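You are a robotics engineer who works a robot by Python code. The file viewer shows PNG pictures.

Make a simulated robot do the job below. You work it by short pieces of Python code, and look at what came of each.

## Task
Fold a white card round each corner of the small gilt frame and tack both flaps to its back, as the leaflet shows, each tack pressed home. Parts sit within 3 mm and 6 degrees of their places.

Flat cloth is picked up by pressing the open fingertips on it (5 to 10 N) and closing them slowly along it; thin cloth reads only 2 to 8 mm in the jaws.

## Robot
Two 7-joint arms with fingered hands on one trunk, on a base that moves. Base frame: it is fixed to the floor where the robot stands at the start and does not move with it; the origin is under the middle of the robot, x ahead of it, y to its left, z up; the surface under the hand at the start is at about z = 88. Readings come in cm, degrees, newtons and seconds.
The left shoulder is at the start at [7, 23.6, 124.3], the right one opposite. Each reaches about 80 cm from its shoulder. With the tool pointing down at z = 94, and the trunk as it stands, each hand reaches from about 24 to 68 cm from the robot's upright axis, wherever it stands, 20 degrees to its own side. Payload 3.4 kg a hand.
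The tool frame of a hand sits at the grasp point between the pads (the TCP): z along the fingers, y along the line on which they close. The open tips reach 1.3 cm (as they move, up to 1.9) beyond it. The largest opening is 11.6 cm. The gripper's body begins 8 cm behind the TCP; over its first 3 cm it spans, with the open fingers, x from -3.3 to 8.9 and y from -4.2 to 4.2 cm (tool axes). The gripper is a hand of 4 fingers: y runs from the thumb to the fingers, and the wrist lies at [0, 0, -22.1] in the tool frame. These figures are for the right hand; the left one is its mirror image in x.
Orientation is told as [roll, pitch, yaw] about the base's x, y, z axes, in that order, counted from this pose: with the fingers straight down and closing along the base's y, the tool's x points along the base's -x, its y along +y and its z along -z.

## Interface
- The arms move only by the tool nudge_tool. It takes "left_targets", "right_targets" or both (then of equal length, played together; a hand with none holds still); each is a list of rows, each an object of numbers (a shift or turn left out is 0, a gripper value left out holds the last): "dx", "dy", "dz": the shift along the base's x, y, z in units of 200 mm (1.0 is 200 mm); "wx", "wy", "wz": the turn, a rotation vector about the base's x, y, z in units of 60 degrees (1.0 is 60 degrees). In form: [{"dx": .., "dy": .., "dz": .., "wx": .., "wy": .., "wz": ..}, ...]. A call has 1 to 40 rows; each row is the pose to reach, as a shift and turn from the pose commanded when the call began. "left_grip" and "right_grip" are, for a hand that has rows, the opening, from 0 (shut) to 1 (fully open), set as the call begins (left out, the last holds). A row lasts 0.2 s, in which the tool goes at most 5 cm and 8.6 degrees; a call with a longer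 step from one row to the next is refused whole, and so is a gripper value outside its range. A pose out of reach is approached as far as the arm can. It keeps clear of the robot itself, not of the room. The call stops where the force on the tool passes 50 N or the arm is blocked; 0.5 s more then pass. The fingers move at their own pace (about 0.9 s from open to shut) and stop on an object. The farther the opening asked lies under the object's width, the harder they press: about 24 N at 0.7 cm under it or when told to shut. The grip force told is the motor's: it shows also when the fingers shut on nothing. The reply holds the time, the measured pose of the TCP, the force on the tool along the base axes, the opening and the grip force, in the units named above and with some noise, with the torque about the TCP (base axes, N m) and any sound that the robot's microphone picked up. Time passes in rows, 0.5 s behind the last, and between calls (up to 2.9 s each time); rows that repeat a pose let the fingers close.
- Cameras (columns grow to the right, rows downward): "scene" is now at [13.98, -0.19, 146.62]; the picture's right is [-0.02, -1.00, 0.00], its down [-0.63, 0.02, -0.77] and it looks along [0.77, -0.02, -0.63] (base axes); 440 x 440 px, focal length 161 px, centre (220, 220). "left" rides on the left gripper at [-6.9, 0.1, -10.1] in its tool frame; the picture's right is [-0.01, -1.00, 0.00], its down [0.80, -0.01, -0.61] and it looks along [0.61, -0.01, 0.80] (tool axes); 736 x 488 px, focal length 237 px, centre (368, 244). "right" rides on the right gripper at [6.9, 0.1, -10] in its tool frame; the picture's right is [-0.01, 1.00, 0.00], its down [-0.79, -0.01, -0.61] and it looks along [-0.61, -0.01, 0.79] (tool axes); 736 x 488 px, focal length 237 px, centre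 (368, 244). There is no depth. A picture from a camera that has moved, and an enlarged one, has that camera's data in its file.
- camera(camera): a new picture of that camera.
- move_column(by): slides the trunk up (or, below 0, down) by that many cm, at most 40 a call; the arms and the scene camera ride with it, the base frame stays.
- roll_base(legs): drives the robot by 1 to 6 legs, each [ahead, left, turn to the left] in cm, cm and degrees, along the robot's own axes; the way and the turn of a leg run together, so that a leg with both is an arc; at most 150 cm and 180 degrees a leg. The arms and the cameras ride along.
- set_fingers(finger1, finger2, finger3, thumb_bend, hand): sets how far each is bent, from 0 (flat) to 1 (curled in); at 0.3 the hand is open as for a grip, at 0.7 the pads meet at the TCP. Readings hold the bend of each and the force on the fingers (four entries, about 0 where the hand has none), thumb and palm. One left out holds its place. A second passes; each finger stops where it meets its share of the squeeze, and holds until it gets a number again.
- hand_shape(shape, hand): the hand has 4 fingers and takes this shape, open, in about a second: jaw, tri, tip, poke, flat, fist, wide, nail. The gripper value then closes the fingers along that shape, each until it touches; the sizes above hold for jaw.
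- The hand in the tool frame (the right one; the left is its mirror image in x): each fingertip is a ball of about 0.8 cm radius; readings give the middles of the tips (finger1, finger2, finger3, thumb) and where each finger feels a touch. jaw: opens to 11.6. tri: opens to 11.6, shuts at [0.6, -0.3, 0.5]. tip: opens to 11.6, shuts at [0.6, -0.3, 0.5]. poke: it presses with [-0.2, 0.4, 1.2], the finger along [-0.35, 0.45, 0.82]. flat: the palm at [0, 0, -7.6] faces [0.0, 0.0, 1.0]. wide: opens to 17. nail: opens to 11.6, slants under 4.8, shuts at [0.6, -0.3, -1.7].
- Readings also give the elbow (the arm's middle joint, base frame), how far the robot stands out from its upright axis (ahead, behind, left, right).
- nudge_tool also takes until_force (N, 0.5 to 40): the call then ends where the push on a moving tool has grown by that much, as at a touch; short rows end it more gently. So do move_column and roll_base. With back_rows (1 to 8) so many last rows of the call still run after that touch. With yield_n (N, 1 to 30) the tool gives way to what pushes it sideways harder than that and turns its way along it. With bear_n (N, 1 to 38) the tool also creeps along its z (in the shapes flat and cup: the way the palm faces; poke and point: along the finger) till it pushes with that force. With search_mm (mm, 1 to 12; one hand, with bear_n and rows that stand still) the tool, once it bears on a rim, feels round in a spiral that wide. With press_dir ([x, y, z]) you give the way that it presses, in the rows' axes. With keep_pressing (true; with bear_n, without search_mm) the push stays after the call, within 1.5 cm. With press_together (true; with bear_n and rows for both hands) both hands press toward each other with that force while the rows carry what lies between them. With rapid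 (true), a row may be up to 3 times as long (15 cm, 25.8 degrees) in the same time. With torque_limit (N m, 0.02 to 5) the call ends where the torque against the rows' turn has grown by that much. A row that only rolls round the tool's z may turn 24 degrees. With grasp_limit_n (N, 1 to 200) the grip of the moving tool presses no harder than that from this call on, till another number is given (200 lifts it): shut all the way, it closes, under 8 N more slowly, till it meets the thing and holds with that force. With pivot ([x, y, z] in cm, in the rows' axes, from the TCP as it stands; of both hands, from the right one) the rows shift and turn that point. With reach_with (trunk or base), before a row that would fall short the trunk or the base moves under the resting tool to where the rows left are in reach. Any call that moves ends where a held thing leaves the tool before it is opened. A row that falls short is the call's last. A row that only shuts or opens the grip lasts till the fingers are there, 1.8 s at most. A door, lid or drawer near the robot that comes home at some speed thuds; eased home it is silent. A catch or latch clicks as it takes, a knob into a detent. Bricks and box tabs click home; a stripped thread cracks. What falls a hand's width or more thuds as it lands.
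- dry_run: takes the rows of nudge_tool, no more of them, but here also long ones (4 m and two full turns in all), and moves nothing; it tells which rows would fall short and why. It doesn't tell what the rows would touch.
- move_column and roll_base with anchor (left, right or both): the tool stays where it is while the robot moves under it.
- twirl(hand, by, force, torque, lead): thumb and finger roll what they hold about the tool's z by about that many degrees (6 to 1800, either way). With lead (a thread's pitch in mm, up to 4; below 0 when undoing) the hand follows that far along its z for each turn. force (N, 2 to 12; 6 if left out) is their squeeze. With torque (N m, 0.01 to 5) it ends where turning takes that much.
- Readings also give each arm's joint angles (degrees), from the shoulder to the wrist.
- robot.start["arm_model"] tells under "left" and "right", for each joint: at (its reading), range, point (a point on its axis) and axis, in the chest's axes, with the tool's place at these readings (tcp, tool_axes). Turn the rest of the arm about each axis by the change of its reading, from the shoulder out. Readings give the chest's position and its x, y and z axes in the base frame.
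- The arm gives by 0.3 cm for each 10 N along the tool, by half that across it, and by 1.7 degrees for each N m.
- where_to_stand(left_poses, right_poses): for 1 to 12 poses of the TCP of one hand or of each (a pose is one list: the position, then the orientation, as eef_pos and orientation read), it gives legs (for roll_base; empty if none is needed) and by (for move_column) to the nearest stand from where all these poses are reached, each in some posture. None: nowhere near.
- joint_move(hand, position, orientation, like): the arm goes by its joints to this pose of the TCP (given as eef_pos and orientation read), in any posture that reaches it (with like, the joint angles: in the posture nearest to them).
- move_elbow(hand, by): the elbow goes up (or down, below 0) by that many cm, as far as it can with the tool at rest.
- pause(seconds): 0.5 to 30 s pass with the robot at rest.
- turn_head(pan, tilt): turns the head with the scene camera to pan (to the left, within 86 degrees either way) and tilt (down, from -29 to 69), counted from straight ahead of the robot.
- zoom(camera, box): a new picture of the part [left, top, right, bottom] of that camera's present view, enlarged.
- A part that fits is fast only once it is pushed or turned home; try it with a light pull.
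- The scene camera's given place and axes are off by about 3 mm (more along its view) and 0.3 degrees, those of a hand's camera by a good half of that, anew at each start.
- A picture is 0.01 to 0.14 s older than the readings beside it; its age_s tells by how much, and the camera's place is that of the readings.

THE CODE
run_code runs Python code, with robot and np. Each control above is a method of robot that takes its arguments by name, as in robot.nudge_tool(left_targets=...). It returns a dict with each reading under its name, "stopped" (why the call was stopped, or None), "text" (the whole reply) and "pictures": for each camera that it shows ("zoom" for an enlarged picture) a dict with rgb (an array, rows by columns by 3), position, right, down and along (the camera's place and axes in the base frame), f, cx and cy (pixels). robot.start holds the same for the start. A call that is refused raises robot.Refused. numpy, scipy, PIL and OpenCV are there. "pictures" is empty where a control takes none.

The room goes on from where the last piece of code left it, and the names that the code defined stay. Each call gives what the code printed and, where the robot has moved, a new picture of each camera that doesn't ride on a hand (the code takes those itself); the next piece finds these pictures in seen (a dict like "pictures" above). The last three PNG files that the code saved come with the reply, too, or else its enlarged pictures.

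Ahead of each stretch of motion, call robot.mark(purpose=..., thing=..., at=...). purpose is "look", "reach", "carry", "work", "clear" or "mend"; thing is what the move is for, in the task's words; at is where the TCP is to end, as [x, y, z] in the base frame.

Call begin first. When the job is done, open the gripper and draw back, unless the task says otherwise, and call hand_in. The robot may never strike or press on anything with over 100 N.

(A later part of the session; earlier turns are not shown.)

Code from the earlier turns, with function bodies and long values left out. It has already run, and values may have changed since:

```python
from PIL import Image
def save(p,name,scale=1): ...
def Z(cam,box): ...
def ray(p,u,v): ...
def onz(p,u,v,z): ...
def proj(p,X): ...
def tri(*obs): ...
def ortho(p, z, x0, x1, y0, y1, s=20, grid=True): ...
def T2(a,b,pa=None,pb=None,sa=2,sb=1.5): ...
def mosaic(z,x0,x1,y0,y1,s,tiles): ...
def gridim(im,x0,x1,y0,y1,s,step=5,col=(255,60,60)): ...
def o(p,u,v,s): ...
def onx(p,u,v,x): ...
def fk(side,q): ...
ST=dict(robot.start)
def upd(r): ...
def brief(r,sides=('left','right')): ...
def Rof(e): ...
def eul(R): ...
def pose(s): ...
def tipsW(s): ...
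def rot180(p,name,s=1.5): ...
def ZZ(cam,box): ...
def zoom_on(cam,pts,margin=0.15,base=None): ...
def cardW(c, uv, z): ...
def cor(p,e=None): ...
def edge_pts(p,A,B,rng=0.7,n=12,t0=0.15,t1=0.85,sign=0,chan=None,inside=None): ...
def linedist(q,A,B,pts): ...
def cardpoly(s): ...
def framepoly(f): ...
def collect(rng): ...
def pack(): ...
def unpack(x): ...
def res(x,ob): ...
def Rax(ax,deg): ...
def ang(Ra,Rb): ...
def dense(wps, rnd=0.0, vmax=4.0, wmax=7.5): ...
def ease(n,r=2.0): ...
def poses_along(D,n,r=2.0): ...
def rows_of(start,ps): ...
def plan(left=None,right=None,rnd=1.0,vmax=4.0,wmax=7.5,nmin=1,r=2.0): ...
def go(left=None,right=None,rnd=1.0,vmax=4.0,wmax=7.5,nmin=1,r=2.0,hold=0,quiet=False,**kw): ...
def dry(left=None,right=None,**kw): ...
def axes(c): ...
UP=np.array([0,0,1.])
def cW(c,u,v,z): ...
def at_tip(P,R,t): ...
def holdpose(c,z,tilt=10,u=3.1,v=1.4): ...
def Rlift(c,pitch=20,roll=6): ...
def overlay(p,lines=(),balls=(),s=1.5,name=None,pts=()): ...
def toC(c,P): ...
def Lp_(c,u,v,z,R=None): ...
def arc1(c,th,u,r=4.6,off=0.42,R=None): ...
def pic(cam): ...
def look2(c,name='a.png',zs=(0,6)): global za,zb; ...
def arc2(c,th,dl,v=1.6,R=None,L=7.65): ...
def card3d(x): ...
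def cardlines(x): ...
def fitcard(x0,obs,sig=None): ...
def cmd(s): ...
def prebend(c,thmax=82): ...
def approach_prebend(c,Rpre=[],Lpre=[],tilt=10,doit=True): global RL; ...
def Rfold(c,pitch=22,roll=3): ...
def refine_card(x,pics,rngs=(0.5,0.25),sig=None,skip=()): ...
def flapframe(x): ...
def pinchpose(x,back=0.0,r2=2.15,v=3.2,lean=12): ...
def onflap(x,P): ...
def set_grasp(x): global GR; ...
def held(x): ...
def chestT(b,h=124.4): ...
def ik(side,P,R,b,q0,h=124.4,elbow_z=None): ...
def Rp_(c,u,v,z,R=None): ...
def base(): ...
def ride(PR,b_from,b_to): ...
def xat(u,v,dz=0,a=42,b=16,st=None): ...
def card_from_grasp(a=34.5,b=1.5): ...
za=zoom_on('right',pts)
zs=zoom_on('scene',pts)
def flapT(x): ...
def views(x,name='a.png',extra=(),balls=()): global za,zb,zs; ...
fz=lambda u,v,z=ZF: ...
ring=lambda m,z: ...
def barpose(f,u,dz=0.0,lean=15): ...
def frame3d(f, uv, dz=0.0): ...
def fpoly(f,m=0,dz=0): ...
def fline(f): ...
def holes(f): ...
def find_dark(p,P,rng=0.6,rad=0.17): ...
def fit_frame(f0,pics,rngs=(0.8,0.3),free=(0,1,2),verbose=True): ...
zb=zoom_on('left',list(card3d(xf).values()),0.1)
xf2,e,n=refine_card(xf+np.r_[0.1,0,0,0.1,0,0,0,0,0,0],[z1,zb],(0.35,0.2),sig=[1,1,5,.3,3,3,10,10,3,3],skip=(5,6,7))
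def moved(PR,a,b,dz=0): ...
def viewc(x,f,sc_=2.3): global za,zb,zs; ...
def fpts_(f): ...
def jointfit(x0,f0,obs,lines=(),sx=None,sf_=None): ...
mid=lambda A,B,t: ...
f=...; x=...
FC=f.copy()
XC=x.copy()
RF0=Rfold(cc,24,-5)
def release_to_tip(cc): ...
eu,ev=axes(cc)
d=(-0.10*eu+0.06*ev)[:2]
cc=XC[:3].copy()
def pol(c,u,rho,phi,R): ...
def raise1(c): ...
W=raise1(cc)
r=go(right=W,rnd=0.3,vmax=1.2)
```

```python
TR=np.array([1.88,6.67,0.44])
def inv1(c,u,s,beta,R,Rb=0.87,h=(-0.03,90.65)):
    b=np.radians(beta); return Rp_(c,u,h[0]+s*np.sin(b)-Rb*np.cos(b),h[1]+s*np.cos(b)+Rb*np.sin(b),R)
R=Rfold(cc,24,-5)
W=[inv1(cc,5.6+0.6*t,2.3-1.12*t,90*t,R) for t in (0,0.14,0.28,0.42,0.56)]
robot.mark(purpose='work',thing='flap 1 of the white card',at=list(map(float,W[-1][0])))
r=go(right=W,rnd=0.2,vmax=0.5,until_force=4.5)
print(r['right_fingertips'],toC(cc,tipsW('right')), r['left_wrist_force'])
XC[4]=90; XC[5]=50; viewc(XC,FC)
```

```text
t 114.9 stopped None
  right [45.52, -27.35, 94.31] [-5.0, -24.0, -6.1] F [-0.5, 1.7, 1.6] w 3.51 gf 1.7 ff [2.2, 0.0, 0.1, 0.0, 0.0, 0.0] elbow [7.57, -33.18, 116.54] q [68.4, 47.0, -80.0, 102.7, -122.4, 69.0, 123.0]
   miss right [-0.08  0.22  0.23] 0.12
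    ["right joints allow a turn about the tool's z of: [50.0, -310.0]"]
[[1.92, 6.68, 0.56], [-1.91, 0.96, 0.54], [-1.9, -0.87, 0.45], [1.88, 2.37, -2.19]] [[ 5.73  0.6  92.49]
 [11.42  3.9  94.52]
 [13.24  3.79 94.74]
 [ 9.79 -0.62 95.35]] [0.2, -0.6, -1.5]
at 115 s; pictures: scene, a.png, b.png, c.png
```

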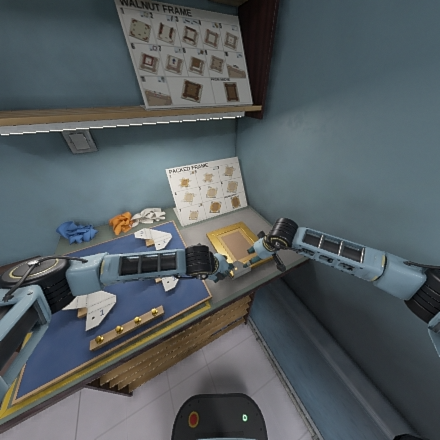

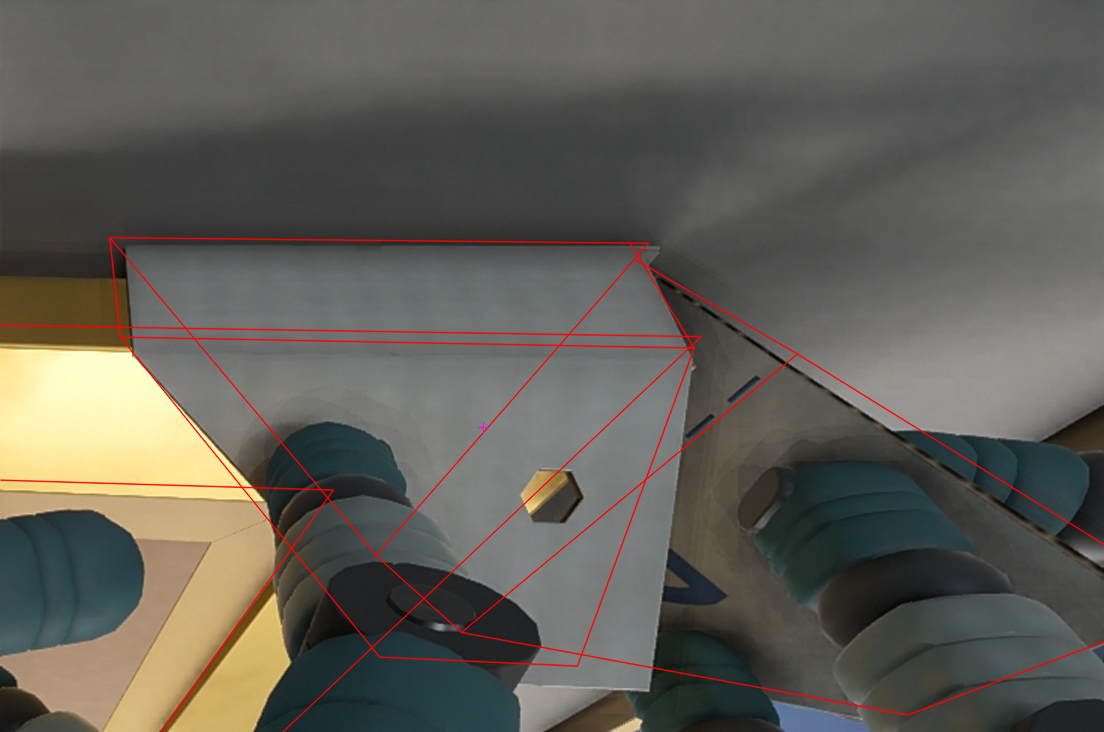

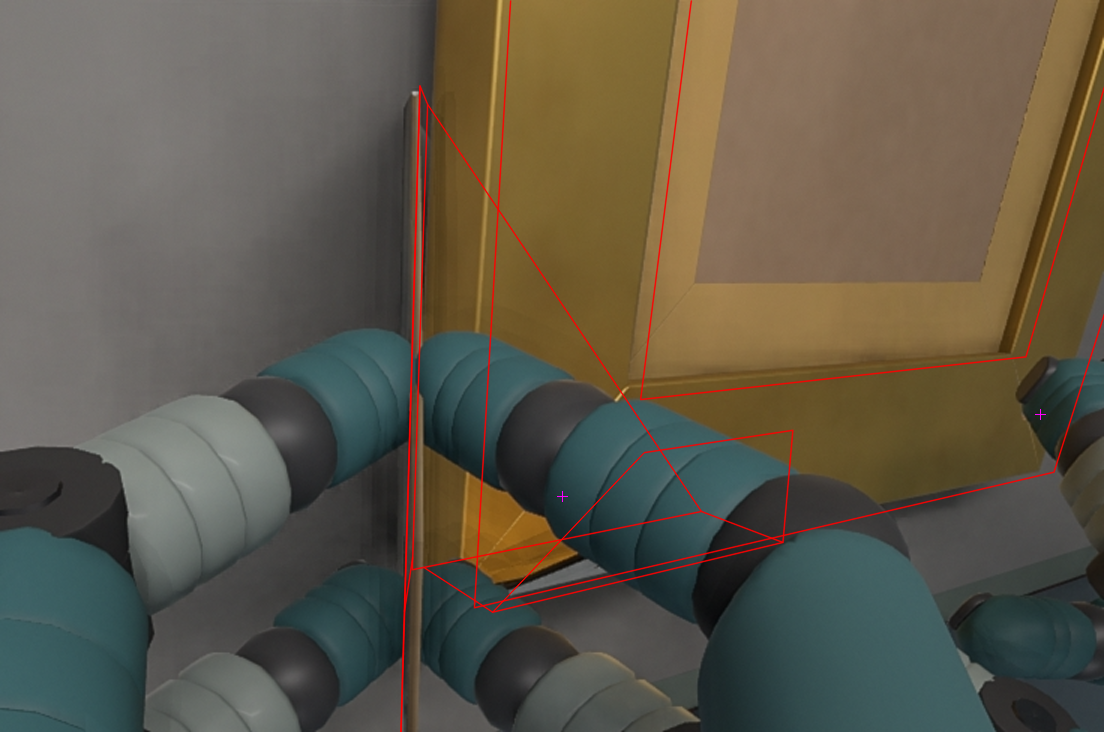

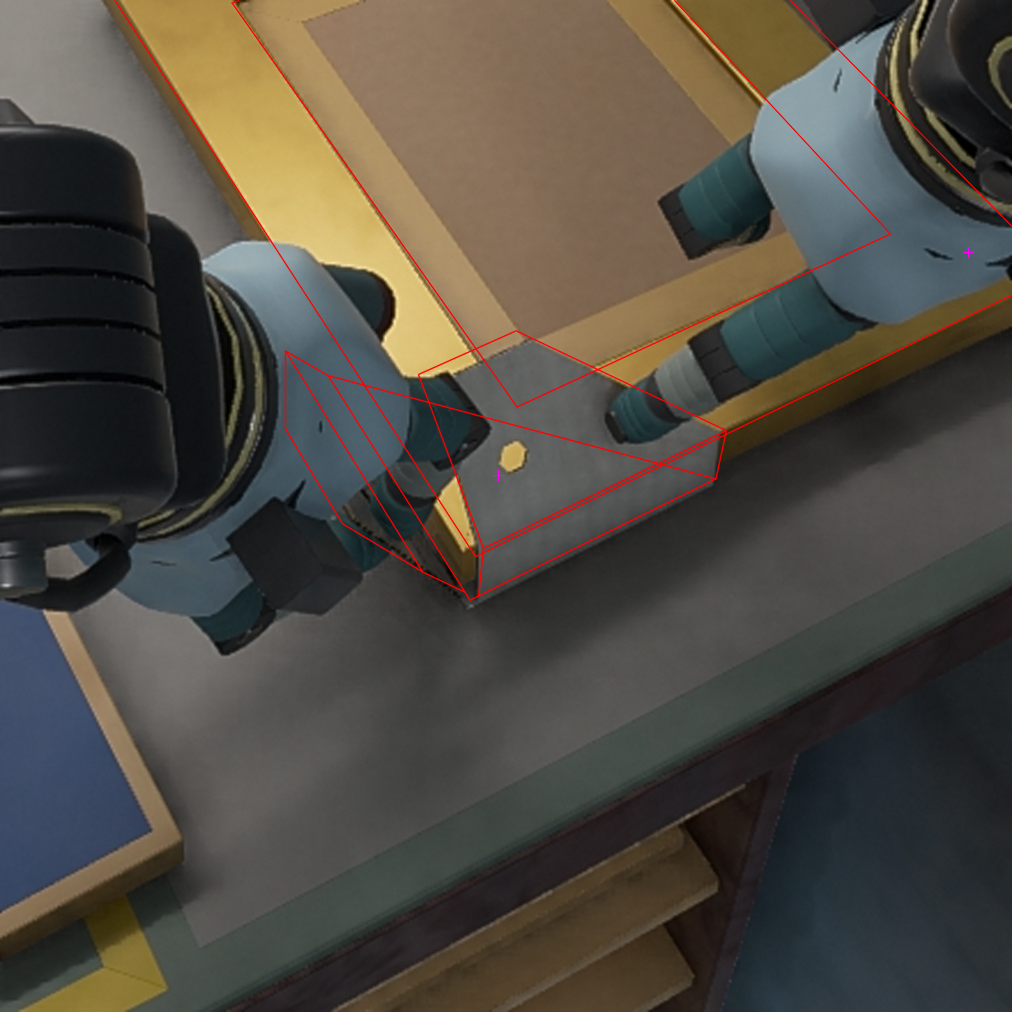

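```python
W=[inv1(cc,5.6+0.7*t,2.3-1.12*t,90*t,R,h=(0.15,90.62)) for t in (0.7,0.85,1.0)]
W.append((W[-1][0]-[0,0,0.35],R))
robot.mark(purpose='work',thing='flap 1 of the white card',at=list(map(float,W[-1][0])))
r=go(right=W,rnd=0.2,vmax=0.5,until_force=5.5)
print(r['right_fingertips'],toC(cc,tipsW('right')), r['left_wrist_force'],r['right_touch'])
XC[4]=90; XC[5]=90; viewc(XC,FC)
```

```text
t 116.6 stopped None
  right [46.15, -27.79, 93.12] [-4.7, -24.0, -6.4] F [0.0, 1.4, 2.9] w 3.51 gf 1.5 ff [2.8, 0.0, 0.1, 0.0, 0.0, 0.0] elbow [7.81, -33.16, 116.71] q [68.6, 45.8, -81.7, 99.8, -122.5, 66.7, 122.6]
   miss right [-0.03  0.2   0.28] 0.28
    ["right joints allow a turn about the tool's z of: [80.0, -310.0]"]
[[1.93, 6.61, 0.46], [-1.91, 0.96, 0.54], [-1.9, -0.87, 0.45], [1.88, 2.37, -2.19]] [[ 6.15  1.24 91.42]
 [11.8   4.58 93.33]
 [13.62  4.46 93.55]
 [10.16  0.06 94.17]] [-0.7, -0.2, -2.2] [[2.2, 7.07, 1.13], None, None, None]
at 117 s; pictures: scene, a.png, b.png, c.png
```

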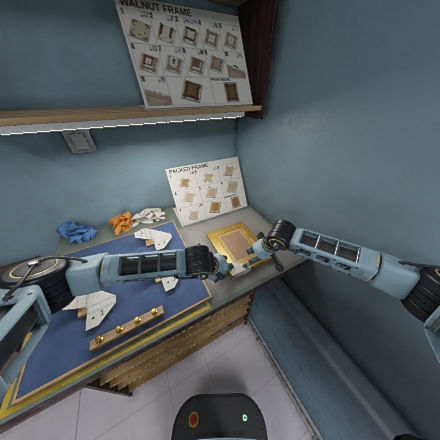

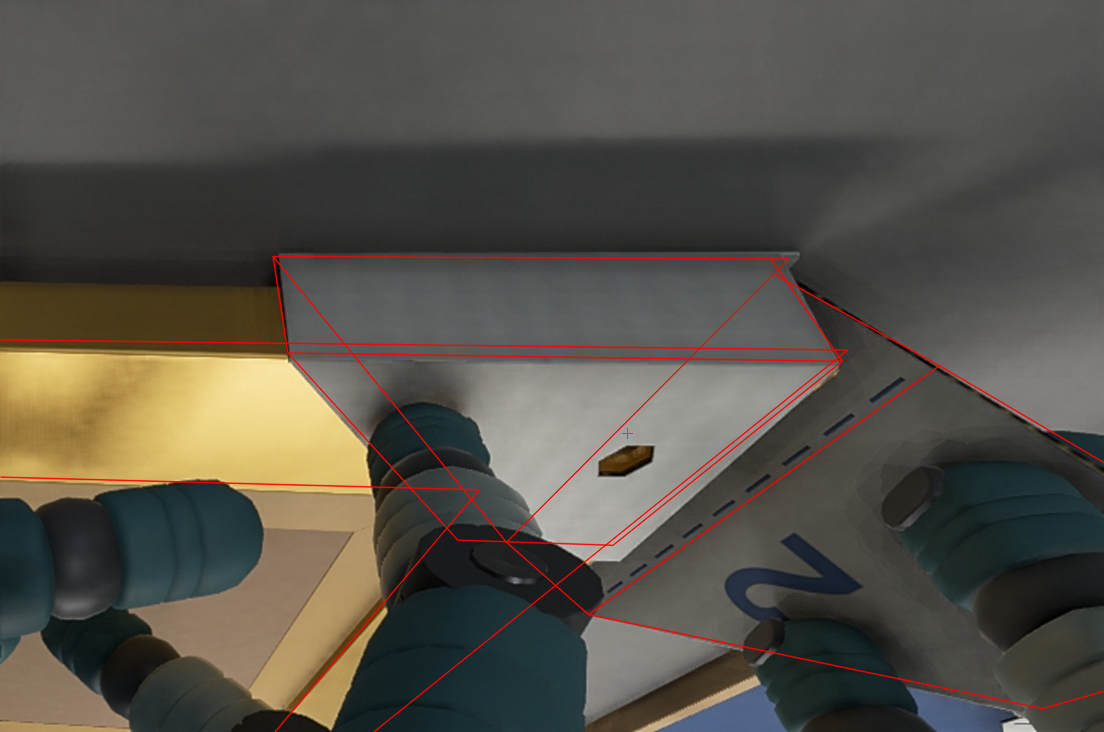

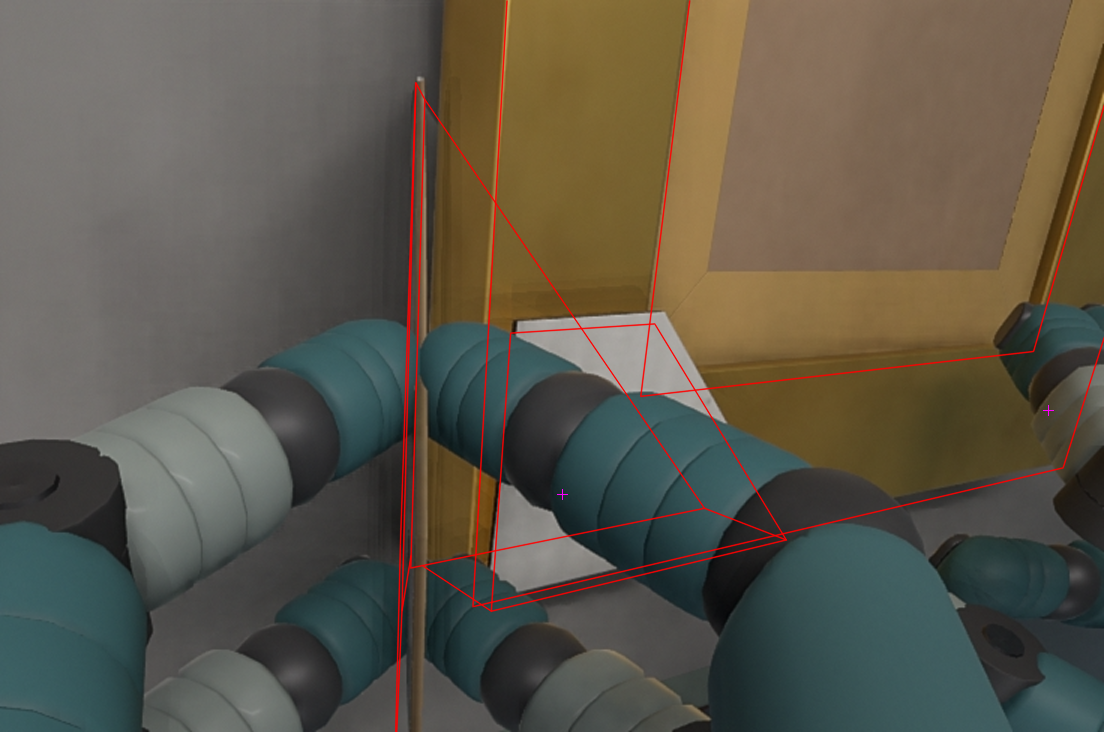

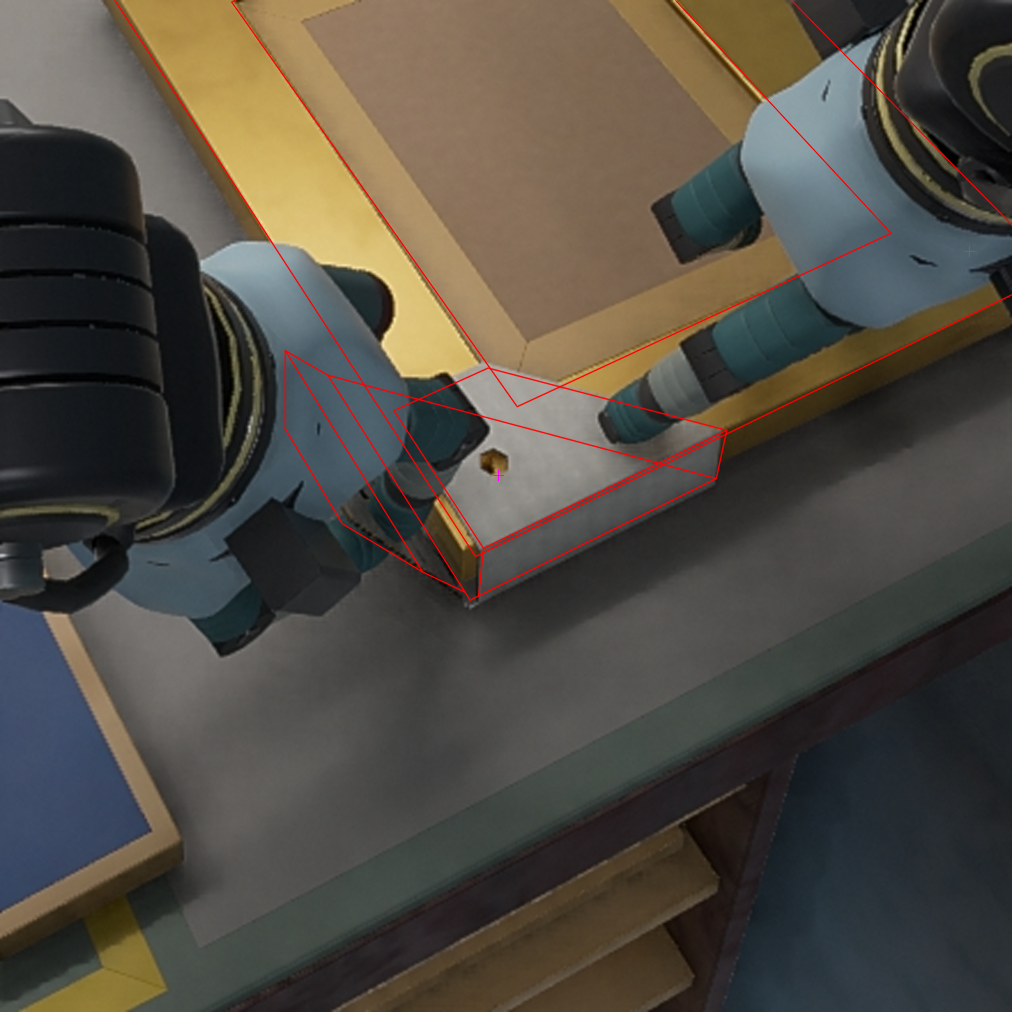

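```python
zs1=zoom_on('scene',[cW(cc,1.9,1.9,90.6)],0)
zs2=zoom_on('scene',fpoly(FC),0.05)
pl=robot.camera(camera='left')['pictures']['left']; pr=robot.camera(camera='right')['pictures']['right']
F2=fit_frame(FC,[zs2,zs,pl],rngs=(0.5,0.25)); print(toC(cc,[F2[0],F2[1],0]))
x=XC.copy(); x[4]=94; x[5]=80
X2,res_,n=refine_card(x,[za,zs,zb],rngs=(0.4,0.2),sig=[1,1,5,.05,8,10,5,5]); print(X2,res_,n,toC(F2,[X2[0],X2[1],0]),toC(F2,card3d(X2)['h1']))
overlay(zs1,cardlines(X2)+fline(F2),s=2.3,name='a.png',pts=list(holes(F2))+[card3d(X2)['h1']])
overlay(za,cardlines(X2)+fline(F2),s=1.5,name='b.png',pts=list(holes(F2))+[card3d(X2)['h1']])
overlay(zs2,cardlines(X2)+fline(F2),s=2.3,name='c.png',pts=list(holes(F2))+[card3d(X2)['h1']])
```

```text
Traceback (most recent call last):
  File "code66", line 4, in <module>
    F2=fit_frame(FC,[zs2,zs,pl],rngs=(0.5,0.25)); print(toC(cc,[F2[0],F2[1],0]))
  File "code54", line 26, in fit_frame
    q=cor(p); V=fpoly(f)
  File "code19", line 6, in cor
    e=CAL[p['cam']] if e is None else e
          ~^^^^^^^
KeyError: 'cam'
at 117 s; pictures: 345_zoom.png, 347_zoom.png
```

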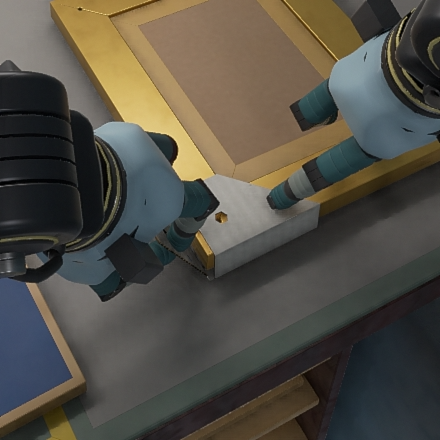

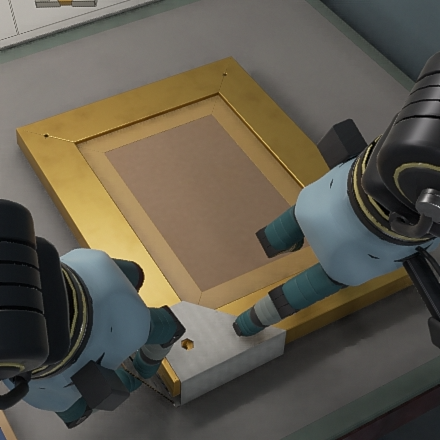

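```python
pl['cam']='left'; pr['cam']='right'
F2=fit_frame(FC,[zs2,zs,pl],rngs=(0.5,0.25)); print(toC(cc,[F2[0],F2[1],0]))
x=XC.copy(); x[4]=94; x[5]=80
X2,res_,n=refine_card(x,[za,zs,zb],rngs=(0.4,0.2),sig=[1,1,5,.05,8,10,5,5]); print(X2,res_,n,toC(F2,[X2[0],X2[1],0]),toC(F2,card3d(X2)['h1']))
def crop(p,P,half,s,lines=(),pts=(),name=None,balls=()):
    im=overlay(p,lines,balls,s=s,pts=pts); uv=proj(cor(p),P)*s; h=int(half)
    x0=int(np.clip(uv[0]-h,0,max(0,im.shape[1]-2*h))); y0=int(np.clip(uv[1]-h,0,max(0,im.shape[0]-2*h)))
    im=im[y0:y0+2*h,x0:x0+2*h]
    if name: Image.fromarray(im).save(name)
    return im
crop(zs1,cW(cc,3,2,90.6),450,6,cardlines(X2)+fline(F2),list(holes(F2))+[card3d(X2)['h1']],'a.png')
overlay(za,cardlines(X2)+fline(F2),s=1.5,name='b.png',pts=list(holes(F2))+[card3d(X2)['h1']])
overlay(zs2,cardlines(X2)+fline(F2),s=2.3,name='c.png',pts=list(holes(F2))+[card3d(X2)['h1']])
```

```text
frame [ 45.23 -14.73  -6.98  90.29  21.05  26.05   0.15  -0.04] edges 9 holes [('scene', 0), ('scene', 2), ('scene', 3), ('scene', 0), ('left', 0)] res 0.45
[-0.18  0.25  0.  ]
[ 44.98 -14.78  -6.37  88.25  95.64  80.61  59.57   1.44] 0.01876752207998588 14 [ 0.09 -0.24  0.  ] [ 2.11  2.04 90.81]
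at 117 s; pictures: a.png, b.png, c.png
```

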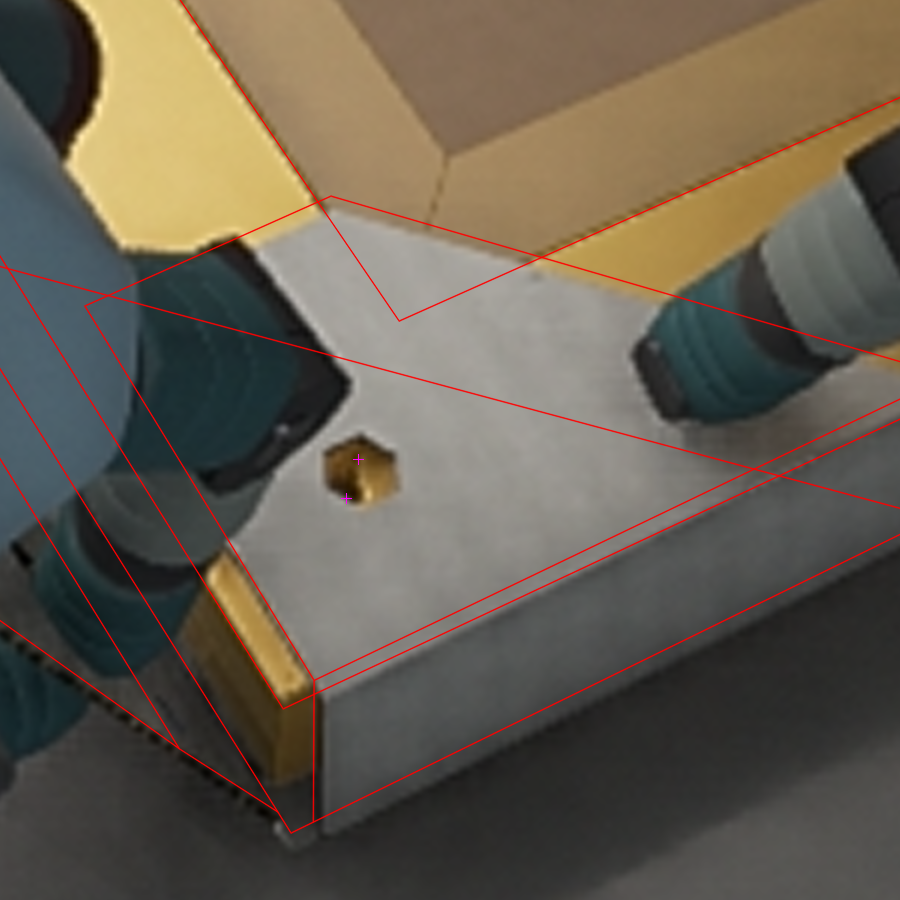

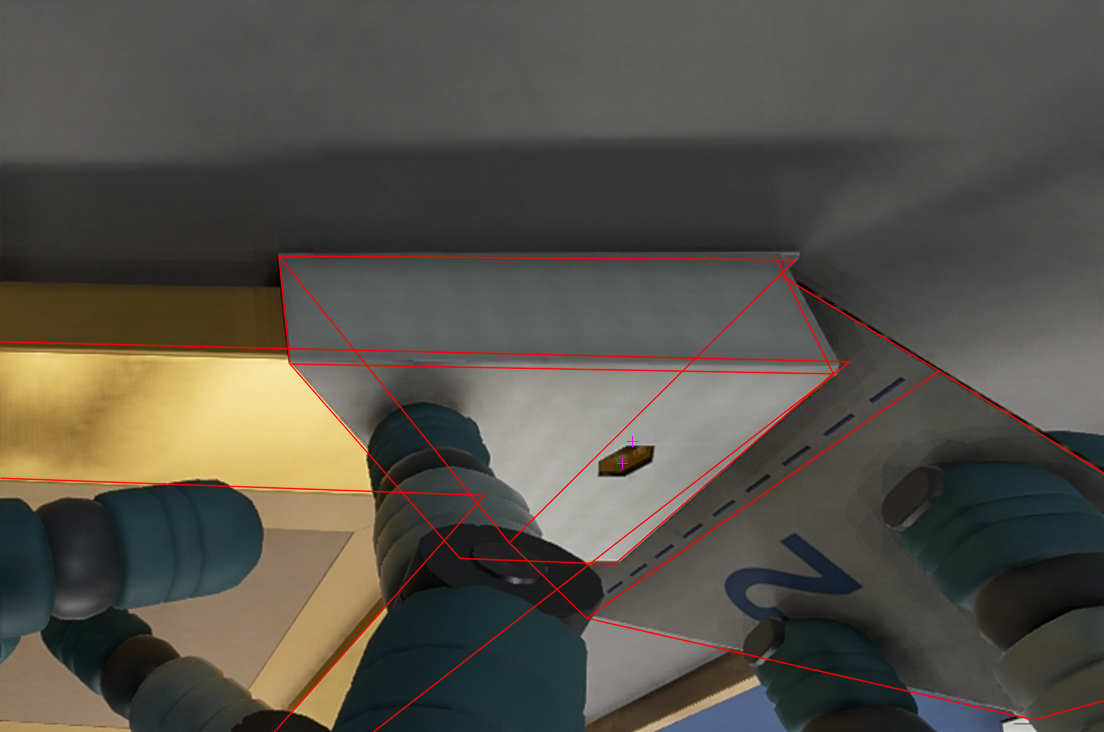

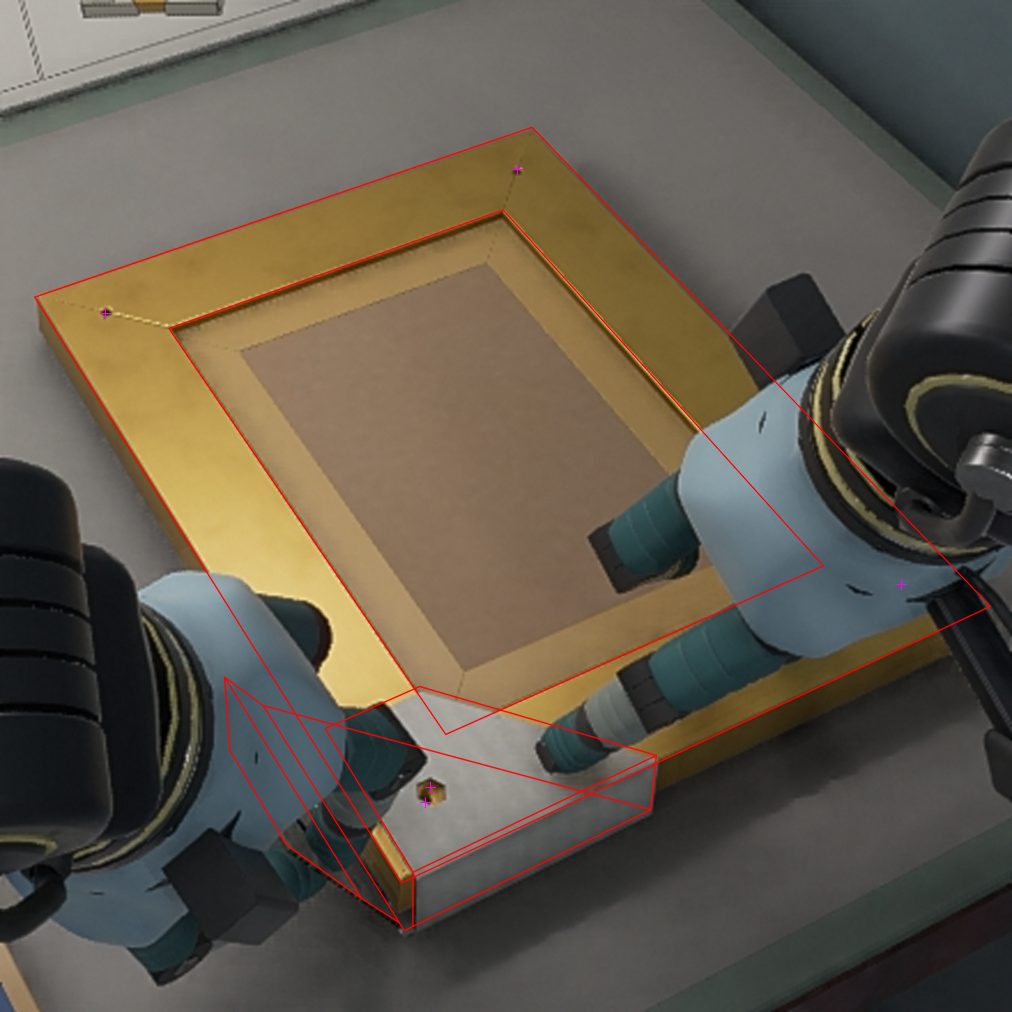

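```python
FC=F2.copy(); XC=X2.copy(); cc=FC[:3].copy()
pR,RR=cmd('right'); tipc=pR+RR@TR; print(toC(cc,tipc))
RH=Rfold(cc,26,8); eu,ev=axes(cc)
Wr=[at_tip(tipc+eu*0.05-UP*0.22,RH,TR)]
def Rpush(c,lean=31,back=12):
    eu,ev=axes(c); th=np.radians(90-lean); n=eu*np.sin(th)+UP*np.cos(th)
    return Rax(n,back)@Rax(ev,-lean)@Rof([0,0,c[2]])
RLp=Rpush(cc); print(ang(RLp,cmd('left')[1]))
TL=np.array([1.9,2.05,0.62])
def Lp_(c,u,v,z,R): return at_tip(cW(c,u,v,z),R,TL)
def pol2(c,v,r,th,R,Rb=0.87):
    a=np.radians(th); return Lp_(c,-r*np.cos(a)-Rb*np.sin(a),v,88.25+r*np.sin(a)-Rb*np.cos(a),R)
Wl=[pol2(cc,2.0,5.0,50,RLp),pol2(cc,4.0,5.5,60,RLp),pol2(cc,4.6,5.7,72,RLp),pol2(cc,4.6,5.7,83,RLp)]
print(toC(cc,cmd('left')[0]),[toC(cc,w[0]) for w in Wl])
dry(left=Wl,right=Wr,rnd=0.5,vmax=1.2)
robot.mark(purpose='work',thing='flap 2 of the white card',at=list(map(float,Wl[-1][0])))
r=go(left=Wl,right=Wr,rnd=0.5,vmax=1.2,left_grip=0.22)
print(r['left_fingertips'],toC(cc,tipsW('left')),toC(cc,tipsW('right')))
XC[6]=83; viewc(XC,FC)
```

```text
[ 6.46  1.17 91.14]
3.329020336179734
[-2.56  2.59 93.01] [array([-2.64,  3.73, 93.44]), array([-2.26,  5.73, 94.49]), array([-1.35,  6.33, 95.32]), array([-0.32,  6.33, 95.72])]
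7 rows: every row is in reach
left fingertips at the last pose, as now bent (base frame): [[53.6, -15.0, 95.3], [49.8, -14.8, 94.7], [49.7, -15.8, 95.2], [53.3, -15.9, 95.9]]
right fingertips at the last pose, as now bent (base frame): [[45.6, -21.3, 90.9], [48.7, -27.3, 91.9], [48.6, -29.2, 91.7], [44.2, -25.7, 92.8]]
t 118.8 stopped None
  left [51.46, -15.24, 95.86] [-31.7, -10.3, -0.6] F [-0.6, 0.0, 0.5] w 2.63 gf 0.1 ff [0.0, 0.5, 0.0, 0.0, 0.0, 0.0] elbow [52.46, 26.65, 117.9] q [76.8, 25.7, -91.2, 95.9, -121.2, 56.1, 16.4]
  right [46.74, -27.96, 91.54] [8.6, -25.9, -7.4] F [0.2, -0.7, 3.6] w 3.5 gf 2.3 ff [4.2, 0.0, 0.1, 0.0, 0.1, 0.0] elbow [6.52, -33.13, 115.53] q [64.2, 48.2, -77.8, 92.9, -107.3, 56.2, 106.7]
   miss left [-0.09 -0.06  0.14] 0.18
   miss right [0.06 0.22 0.24] 0.57
    ["left joints allow a turn about the tool's z of: [210.0, -190.0]", "right joints allow a turn about the tool's z of: [70.0, -280.0]"]
[[-1.9, 2.08, 0.5], [1.94, 2.37, 0.46], [1.92, -1.93, 0.41], [-1.98, -2.07, 0.52]] [[-1.98  8.21 94.71]
 [-1.83  4.44 93.9 ]
 [ 1.82  4.46 96.17]
 [ 1.57  8.29 96.85]] [[ 6.33  1.19 91.18]
 [11.93  5.   92.02]
 [13.76  5.06 91.85]
 [10.91  0.33 92.99]]
at 119 s; pictures: scene, a.png, b.png, c.png
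```

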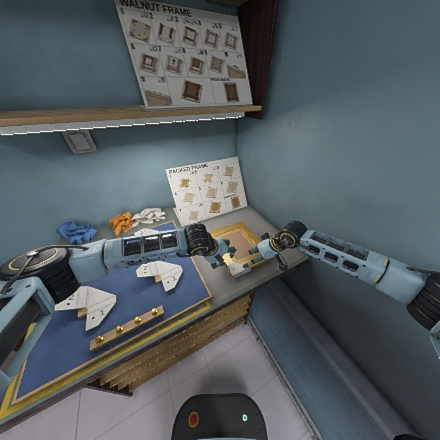

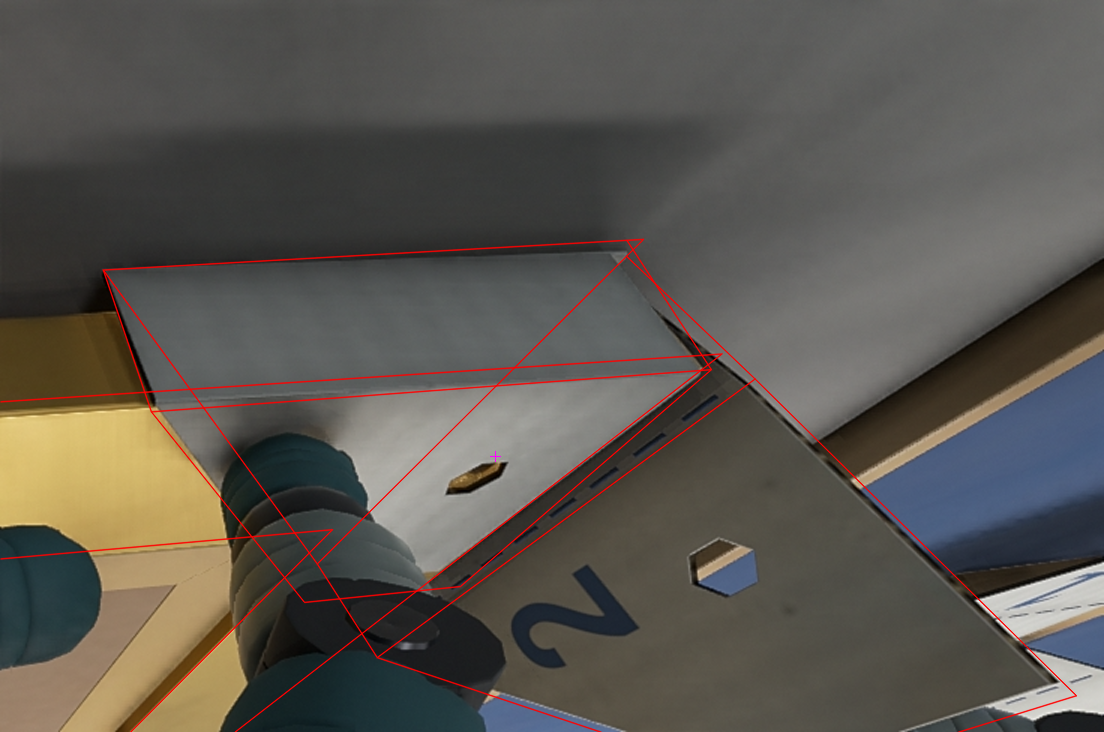

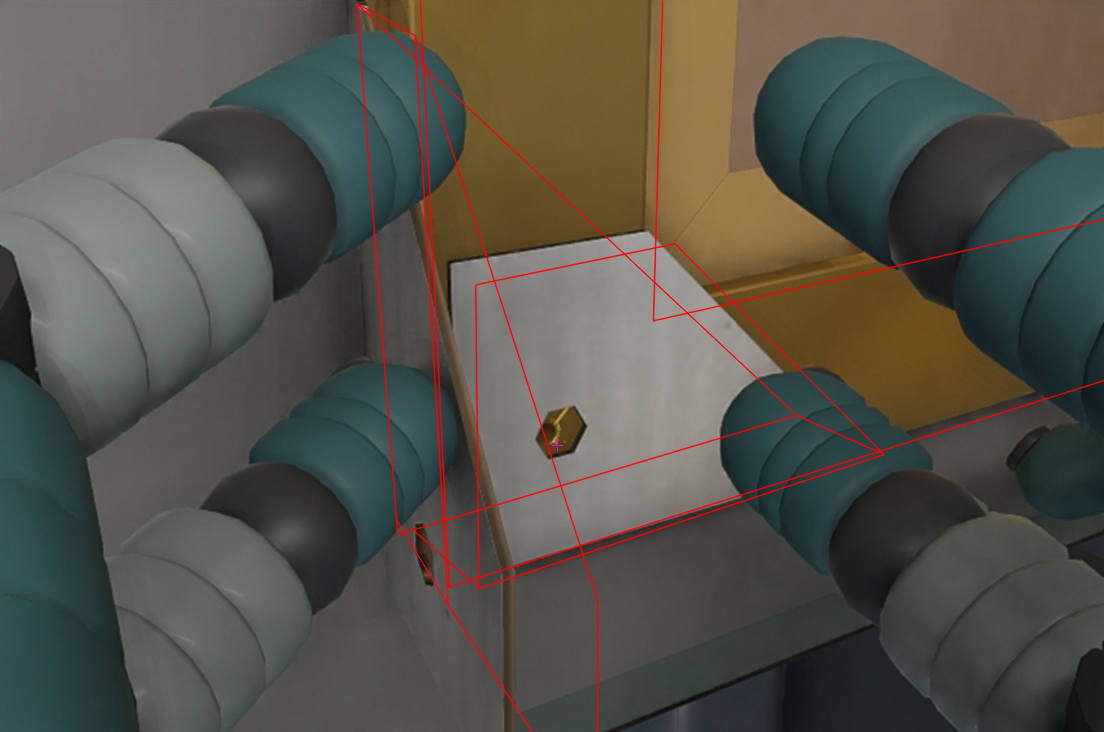

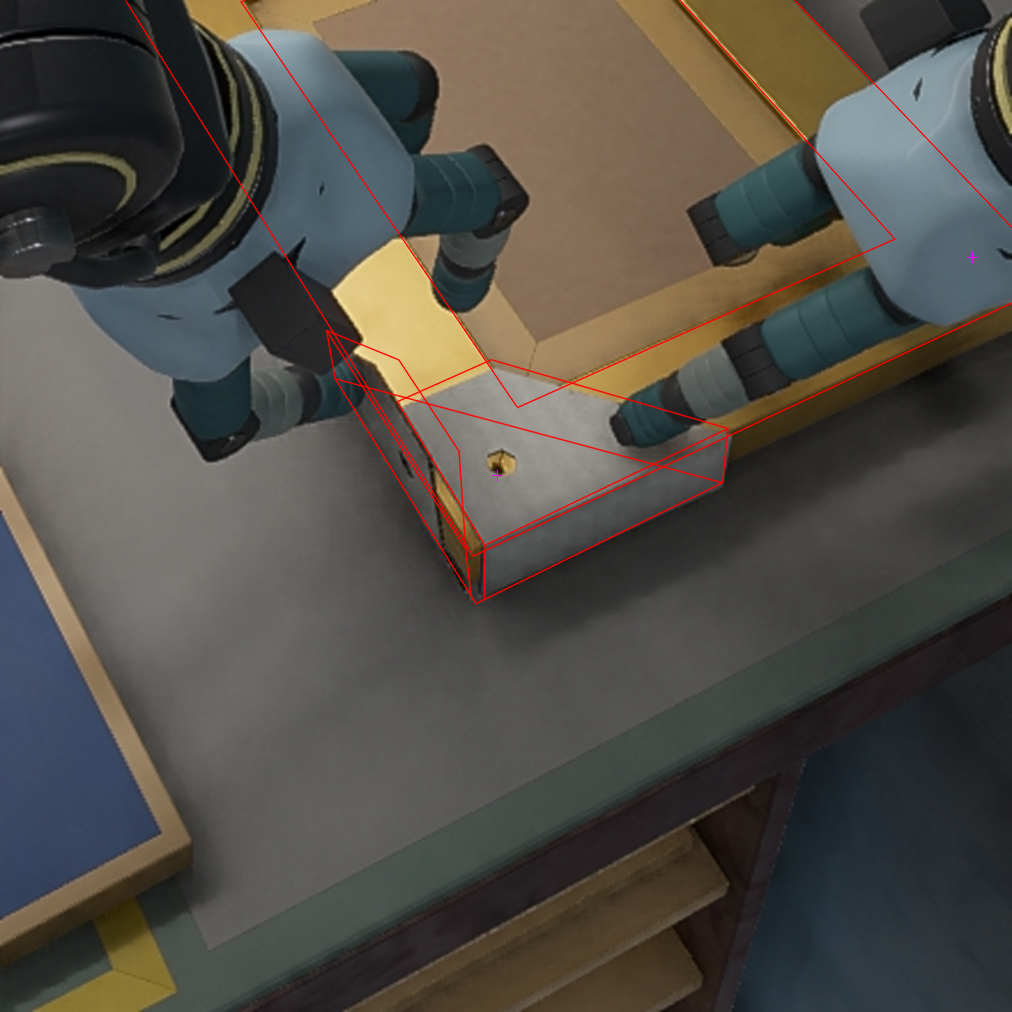

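```python
x=XC.copy(); x[4]=94; x[5]=86; x[6]=80
X2,res_,n=refine_card(x,[za,zs,zb],rngs=(0.4,0.2),sig=[1,1,5,.05,8,10,8,3]); 
pl=pic('left'); zs2=zoom_on('scene',fpoly(FC),0.05)
F2=fit_frame(FC,[zs2,zs,pl],rngs=(0.3,0.2)); print(toC(cc,[F2[0],F2[1],0]))
print(X2,res_,n,toC(F2,[X2[0],X2[1],0]),toC(F2,card3d(X2)['h1']))
zl=zoom_on('left',[cW(cc,1.9,1.9,90.6)],0)
overlay(zl,[],s=1.5,name='a.png',pts=list(holes(F2))+[card3d(X2)['h1']])
overlay(za,cardlines(X2)+fline(F2),s=1.5,name='b.png',pts=list(holes(F2))+[card3d(X2)['h1']])
overlay(pl,cardlines(X2)+fline(F2),s=1.6,name='c.png',pts=list(holes(F2))+[card3d(X2)['h1']])
```

```text
frame [ 45.34 -14.62  -7.23  90.29  21.05  26.05   0.15  -0.04] edges 8 holes [('scene', 0), ('scene', 2), ('scene', 0), ('left', 0)] res 0.24
[-0.12  0.1   0.  ]
[ 45.25 -14.82  -8.55  88.23  93.48  87.98  80.01  -2.47] 0.01939887918776198 10 [ 0.21 -0.07  0.  ] [ 2.3   2.05 90.62]
at 119 s; pictures: a.png, b.png, c.png
```

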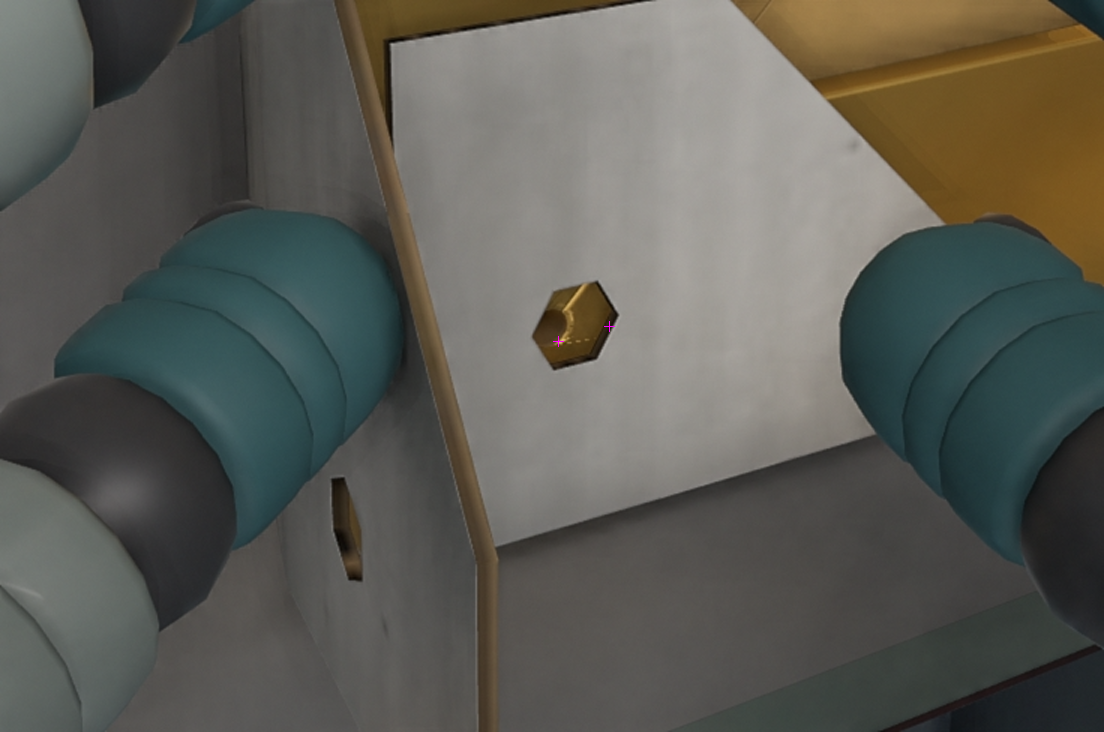

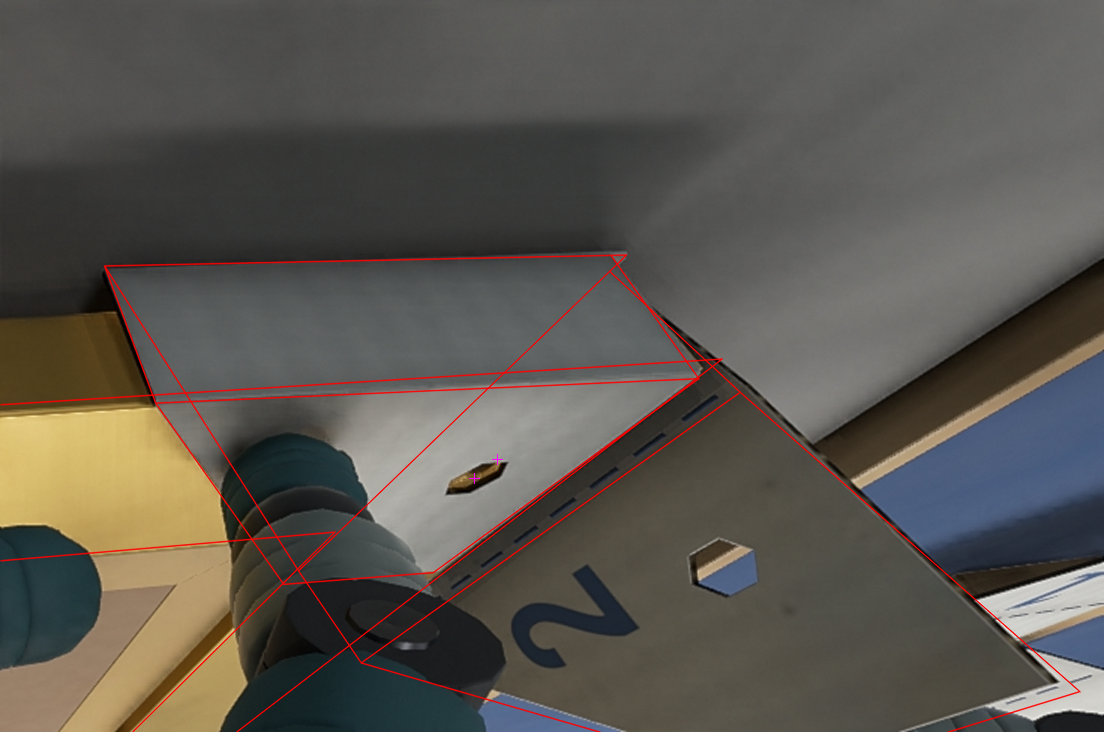

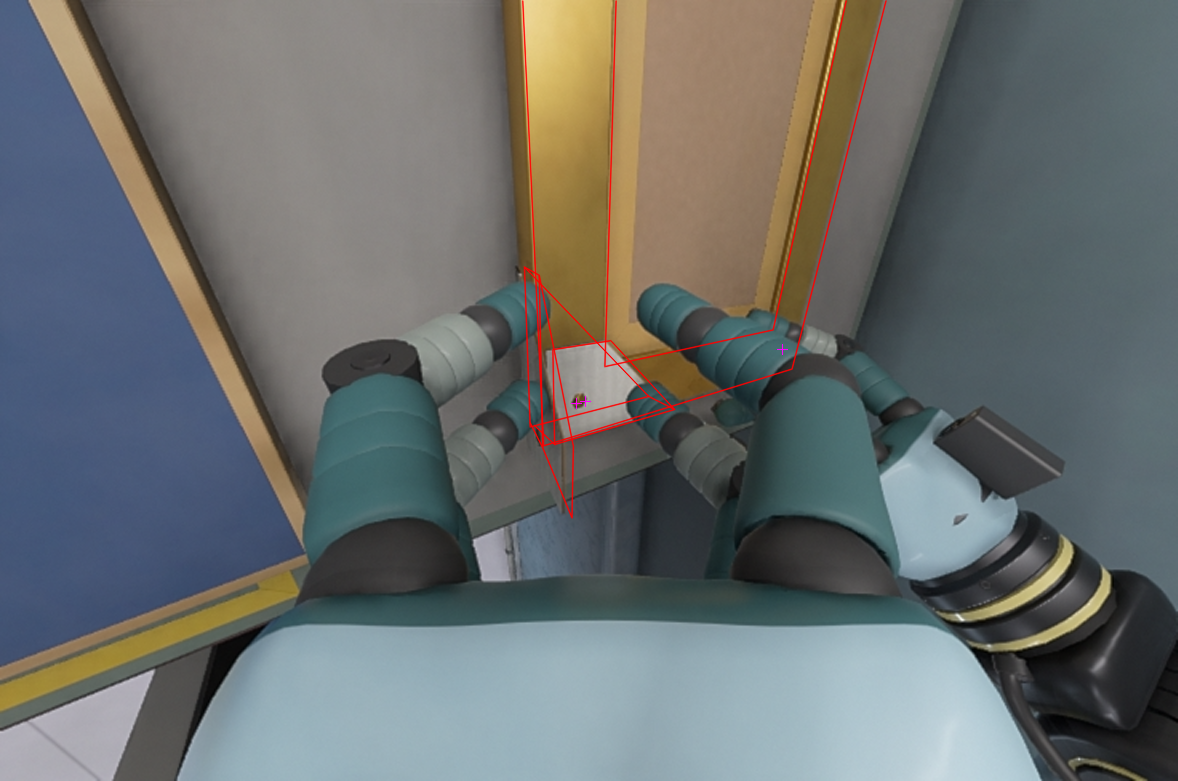

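```python
FC=F2.copy(); cc=FC[:3].copy(); TL=np.array([1.94,2.37,0.46])
def inv2(c,v,s,beta,R,Rb=0.85,h=(-0.08,90.85)):
    b=np.radians(beta); return Lp_(c,h[0]+s*np.sin(b)-Rb*np.cos(b),v,h[1]+s*np.cos(b)+Rb*np.sin(b),R)
Wl=[inv2(cc,4.45+0.15*t,3.1-1.25*t,90*t,RLp) for t in (0,0.15,0.3,0.45,0.6,0.75,0.9,1.0)]
Wl.append((Wl[-1][0]-[0,0,0.25],RLp))
robot.mark(purpose='work',thing='flap 2 of the white card',at=list(map(float,Wl[-1][0])))
r=go(left=Wl,rnd=0.2,vmax=0.7,until_force=6)
print(r['left_fingertips'],toC(cc,tipsW('left')),toC(cc,tipsW('right')),r['right_wrist_force'])
XC=np.r_[FC[:3],88.24,90,90,90,90]; viewc(XC,FC)
```

```text
t 121.8 stopped None
  left [51.28, -18.72, 93.43] [-31.7, -10.2, -0.7] F [1.3, 0.1, 2.6] w 2.64 gf 0.0 ff [0.0, 3.3, 0.1, 0.0, 0.0, 0.1] elbow [51.09, 22.93, 116.64] q [74.7, 17.7, -91.8, 85.4, -121.9, 53.6, 14.7]
   miss left [0.   0.04 0.03] 0.15
    ["left joints allow a turn about the tool's z of: [200.0, -190.0]"]
[[-1.9, 2.08, 0.5], [1.94, 2.23, 0.34], [1.92, -1.93, 0.41], [-1.98, -2.07, 0.52]] [[ 1.58  8.36 92.27]
 [ 1.8   4.57 91.65]
 [ 5.39  4.62 93.74]
 [ 5.13  8.46 94.42]] [[ 6.46  1.2  91.15]
 [12.01  4.93 92.03]
 [13.84  5.   91.87]
 [11.01  0.26 92.99]] [0.8, -0.5, 3.7]
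at 122 s; pictures: scene, a.png, b.png, c.png
```

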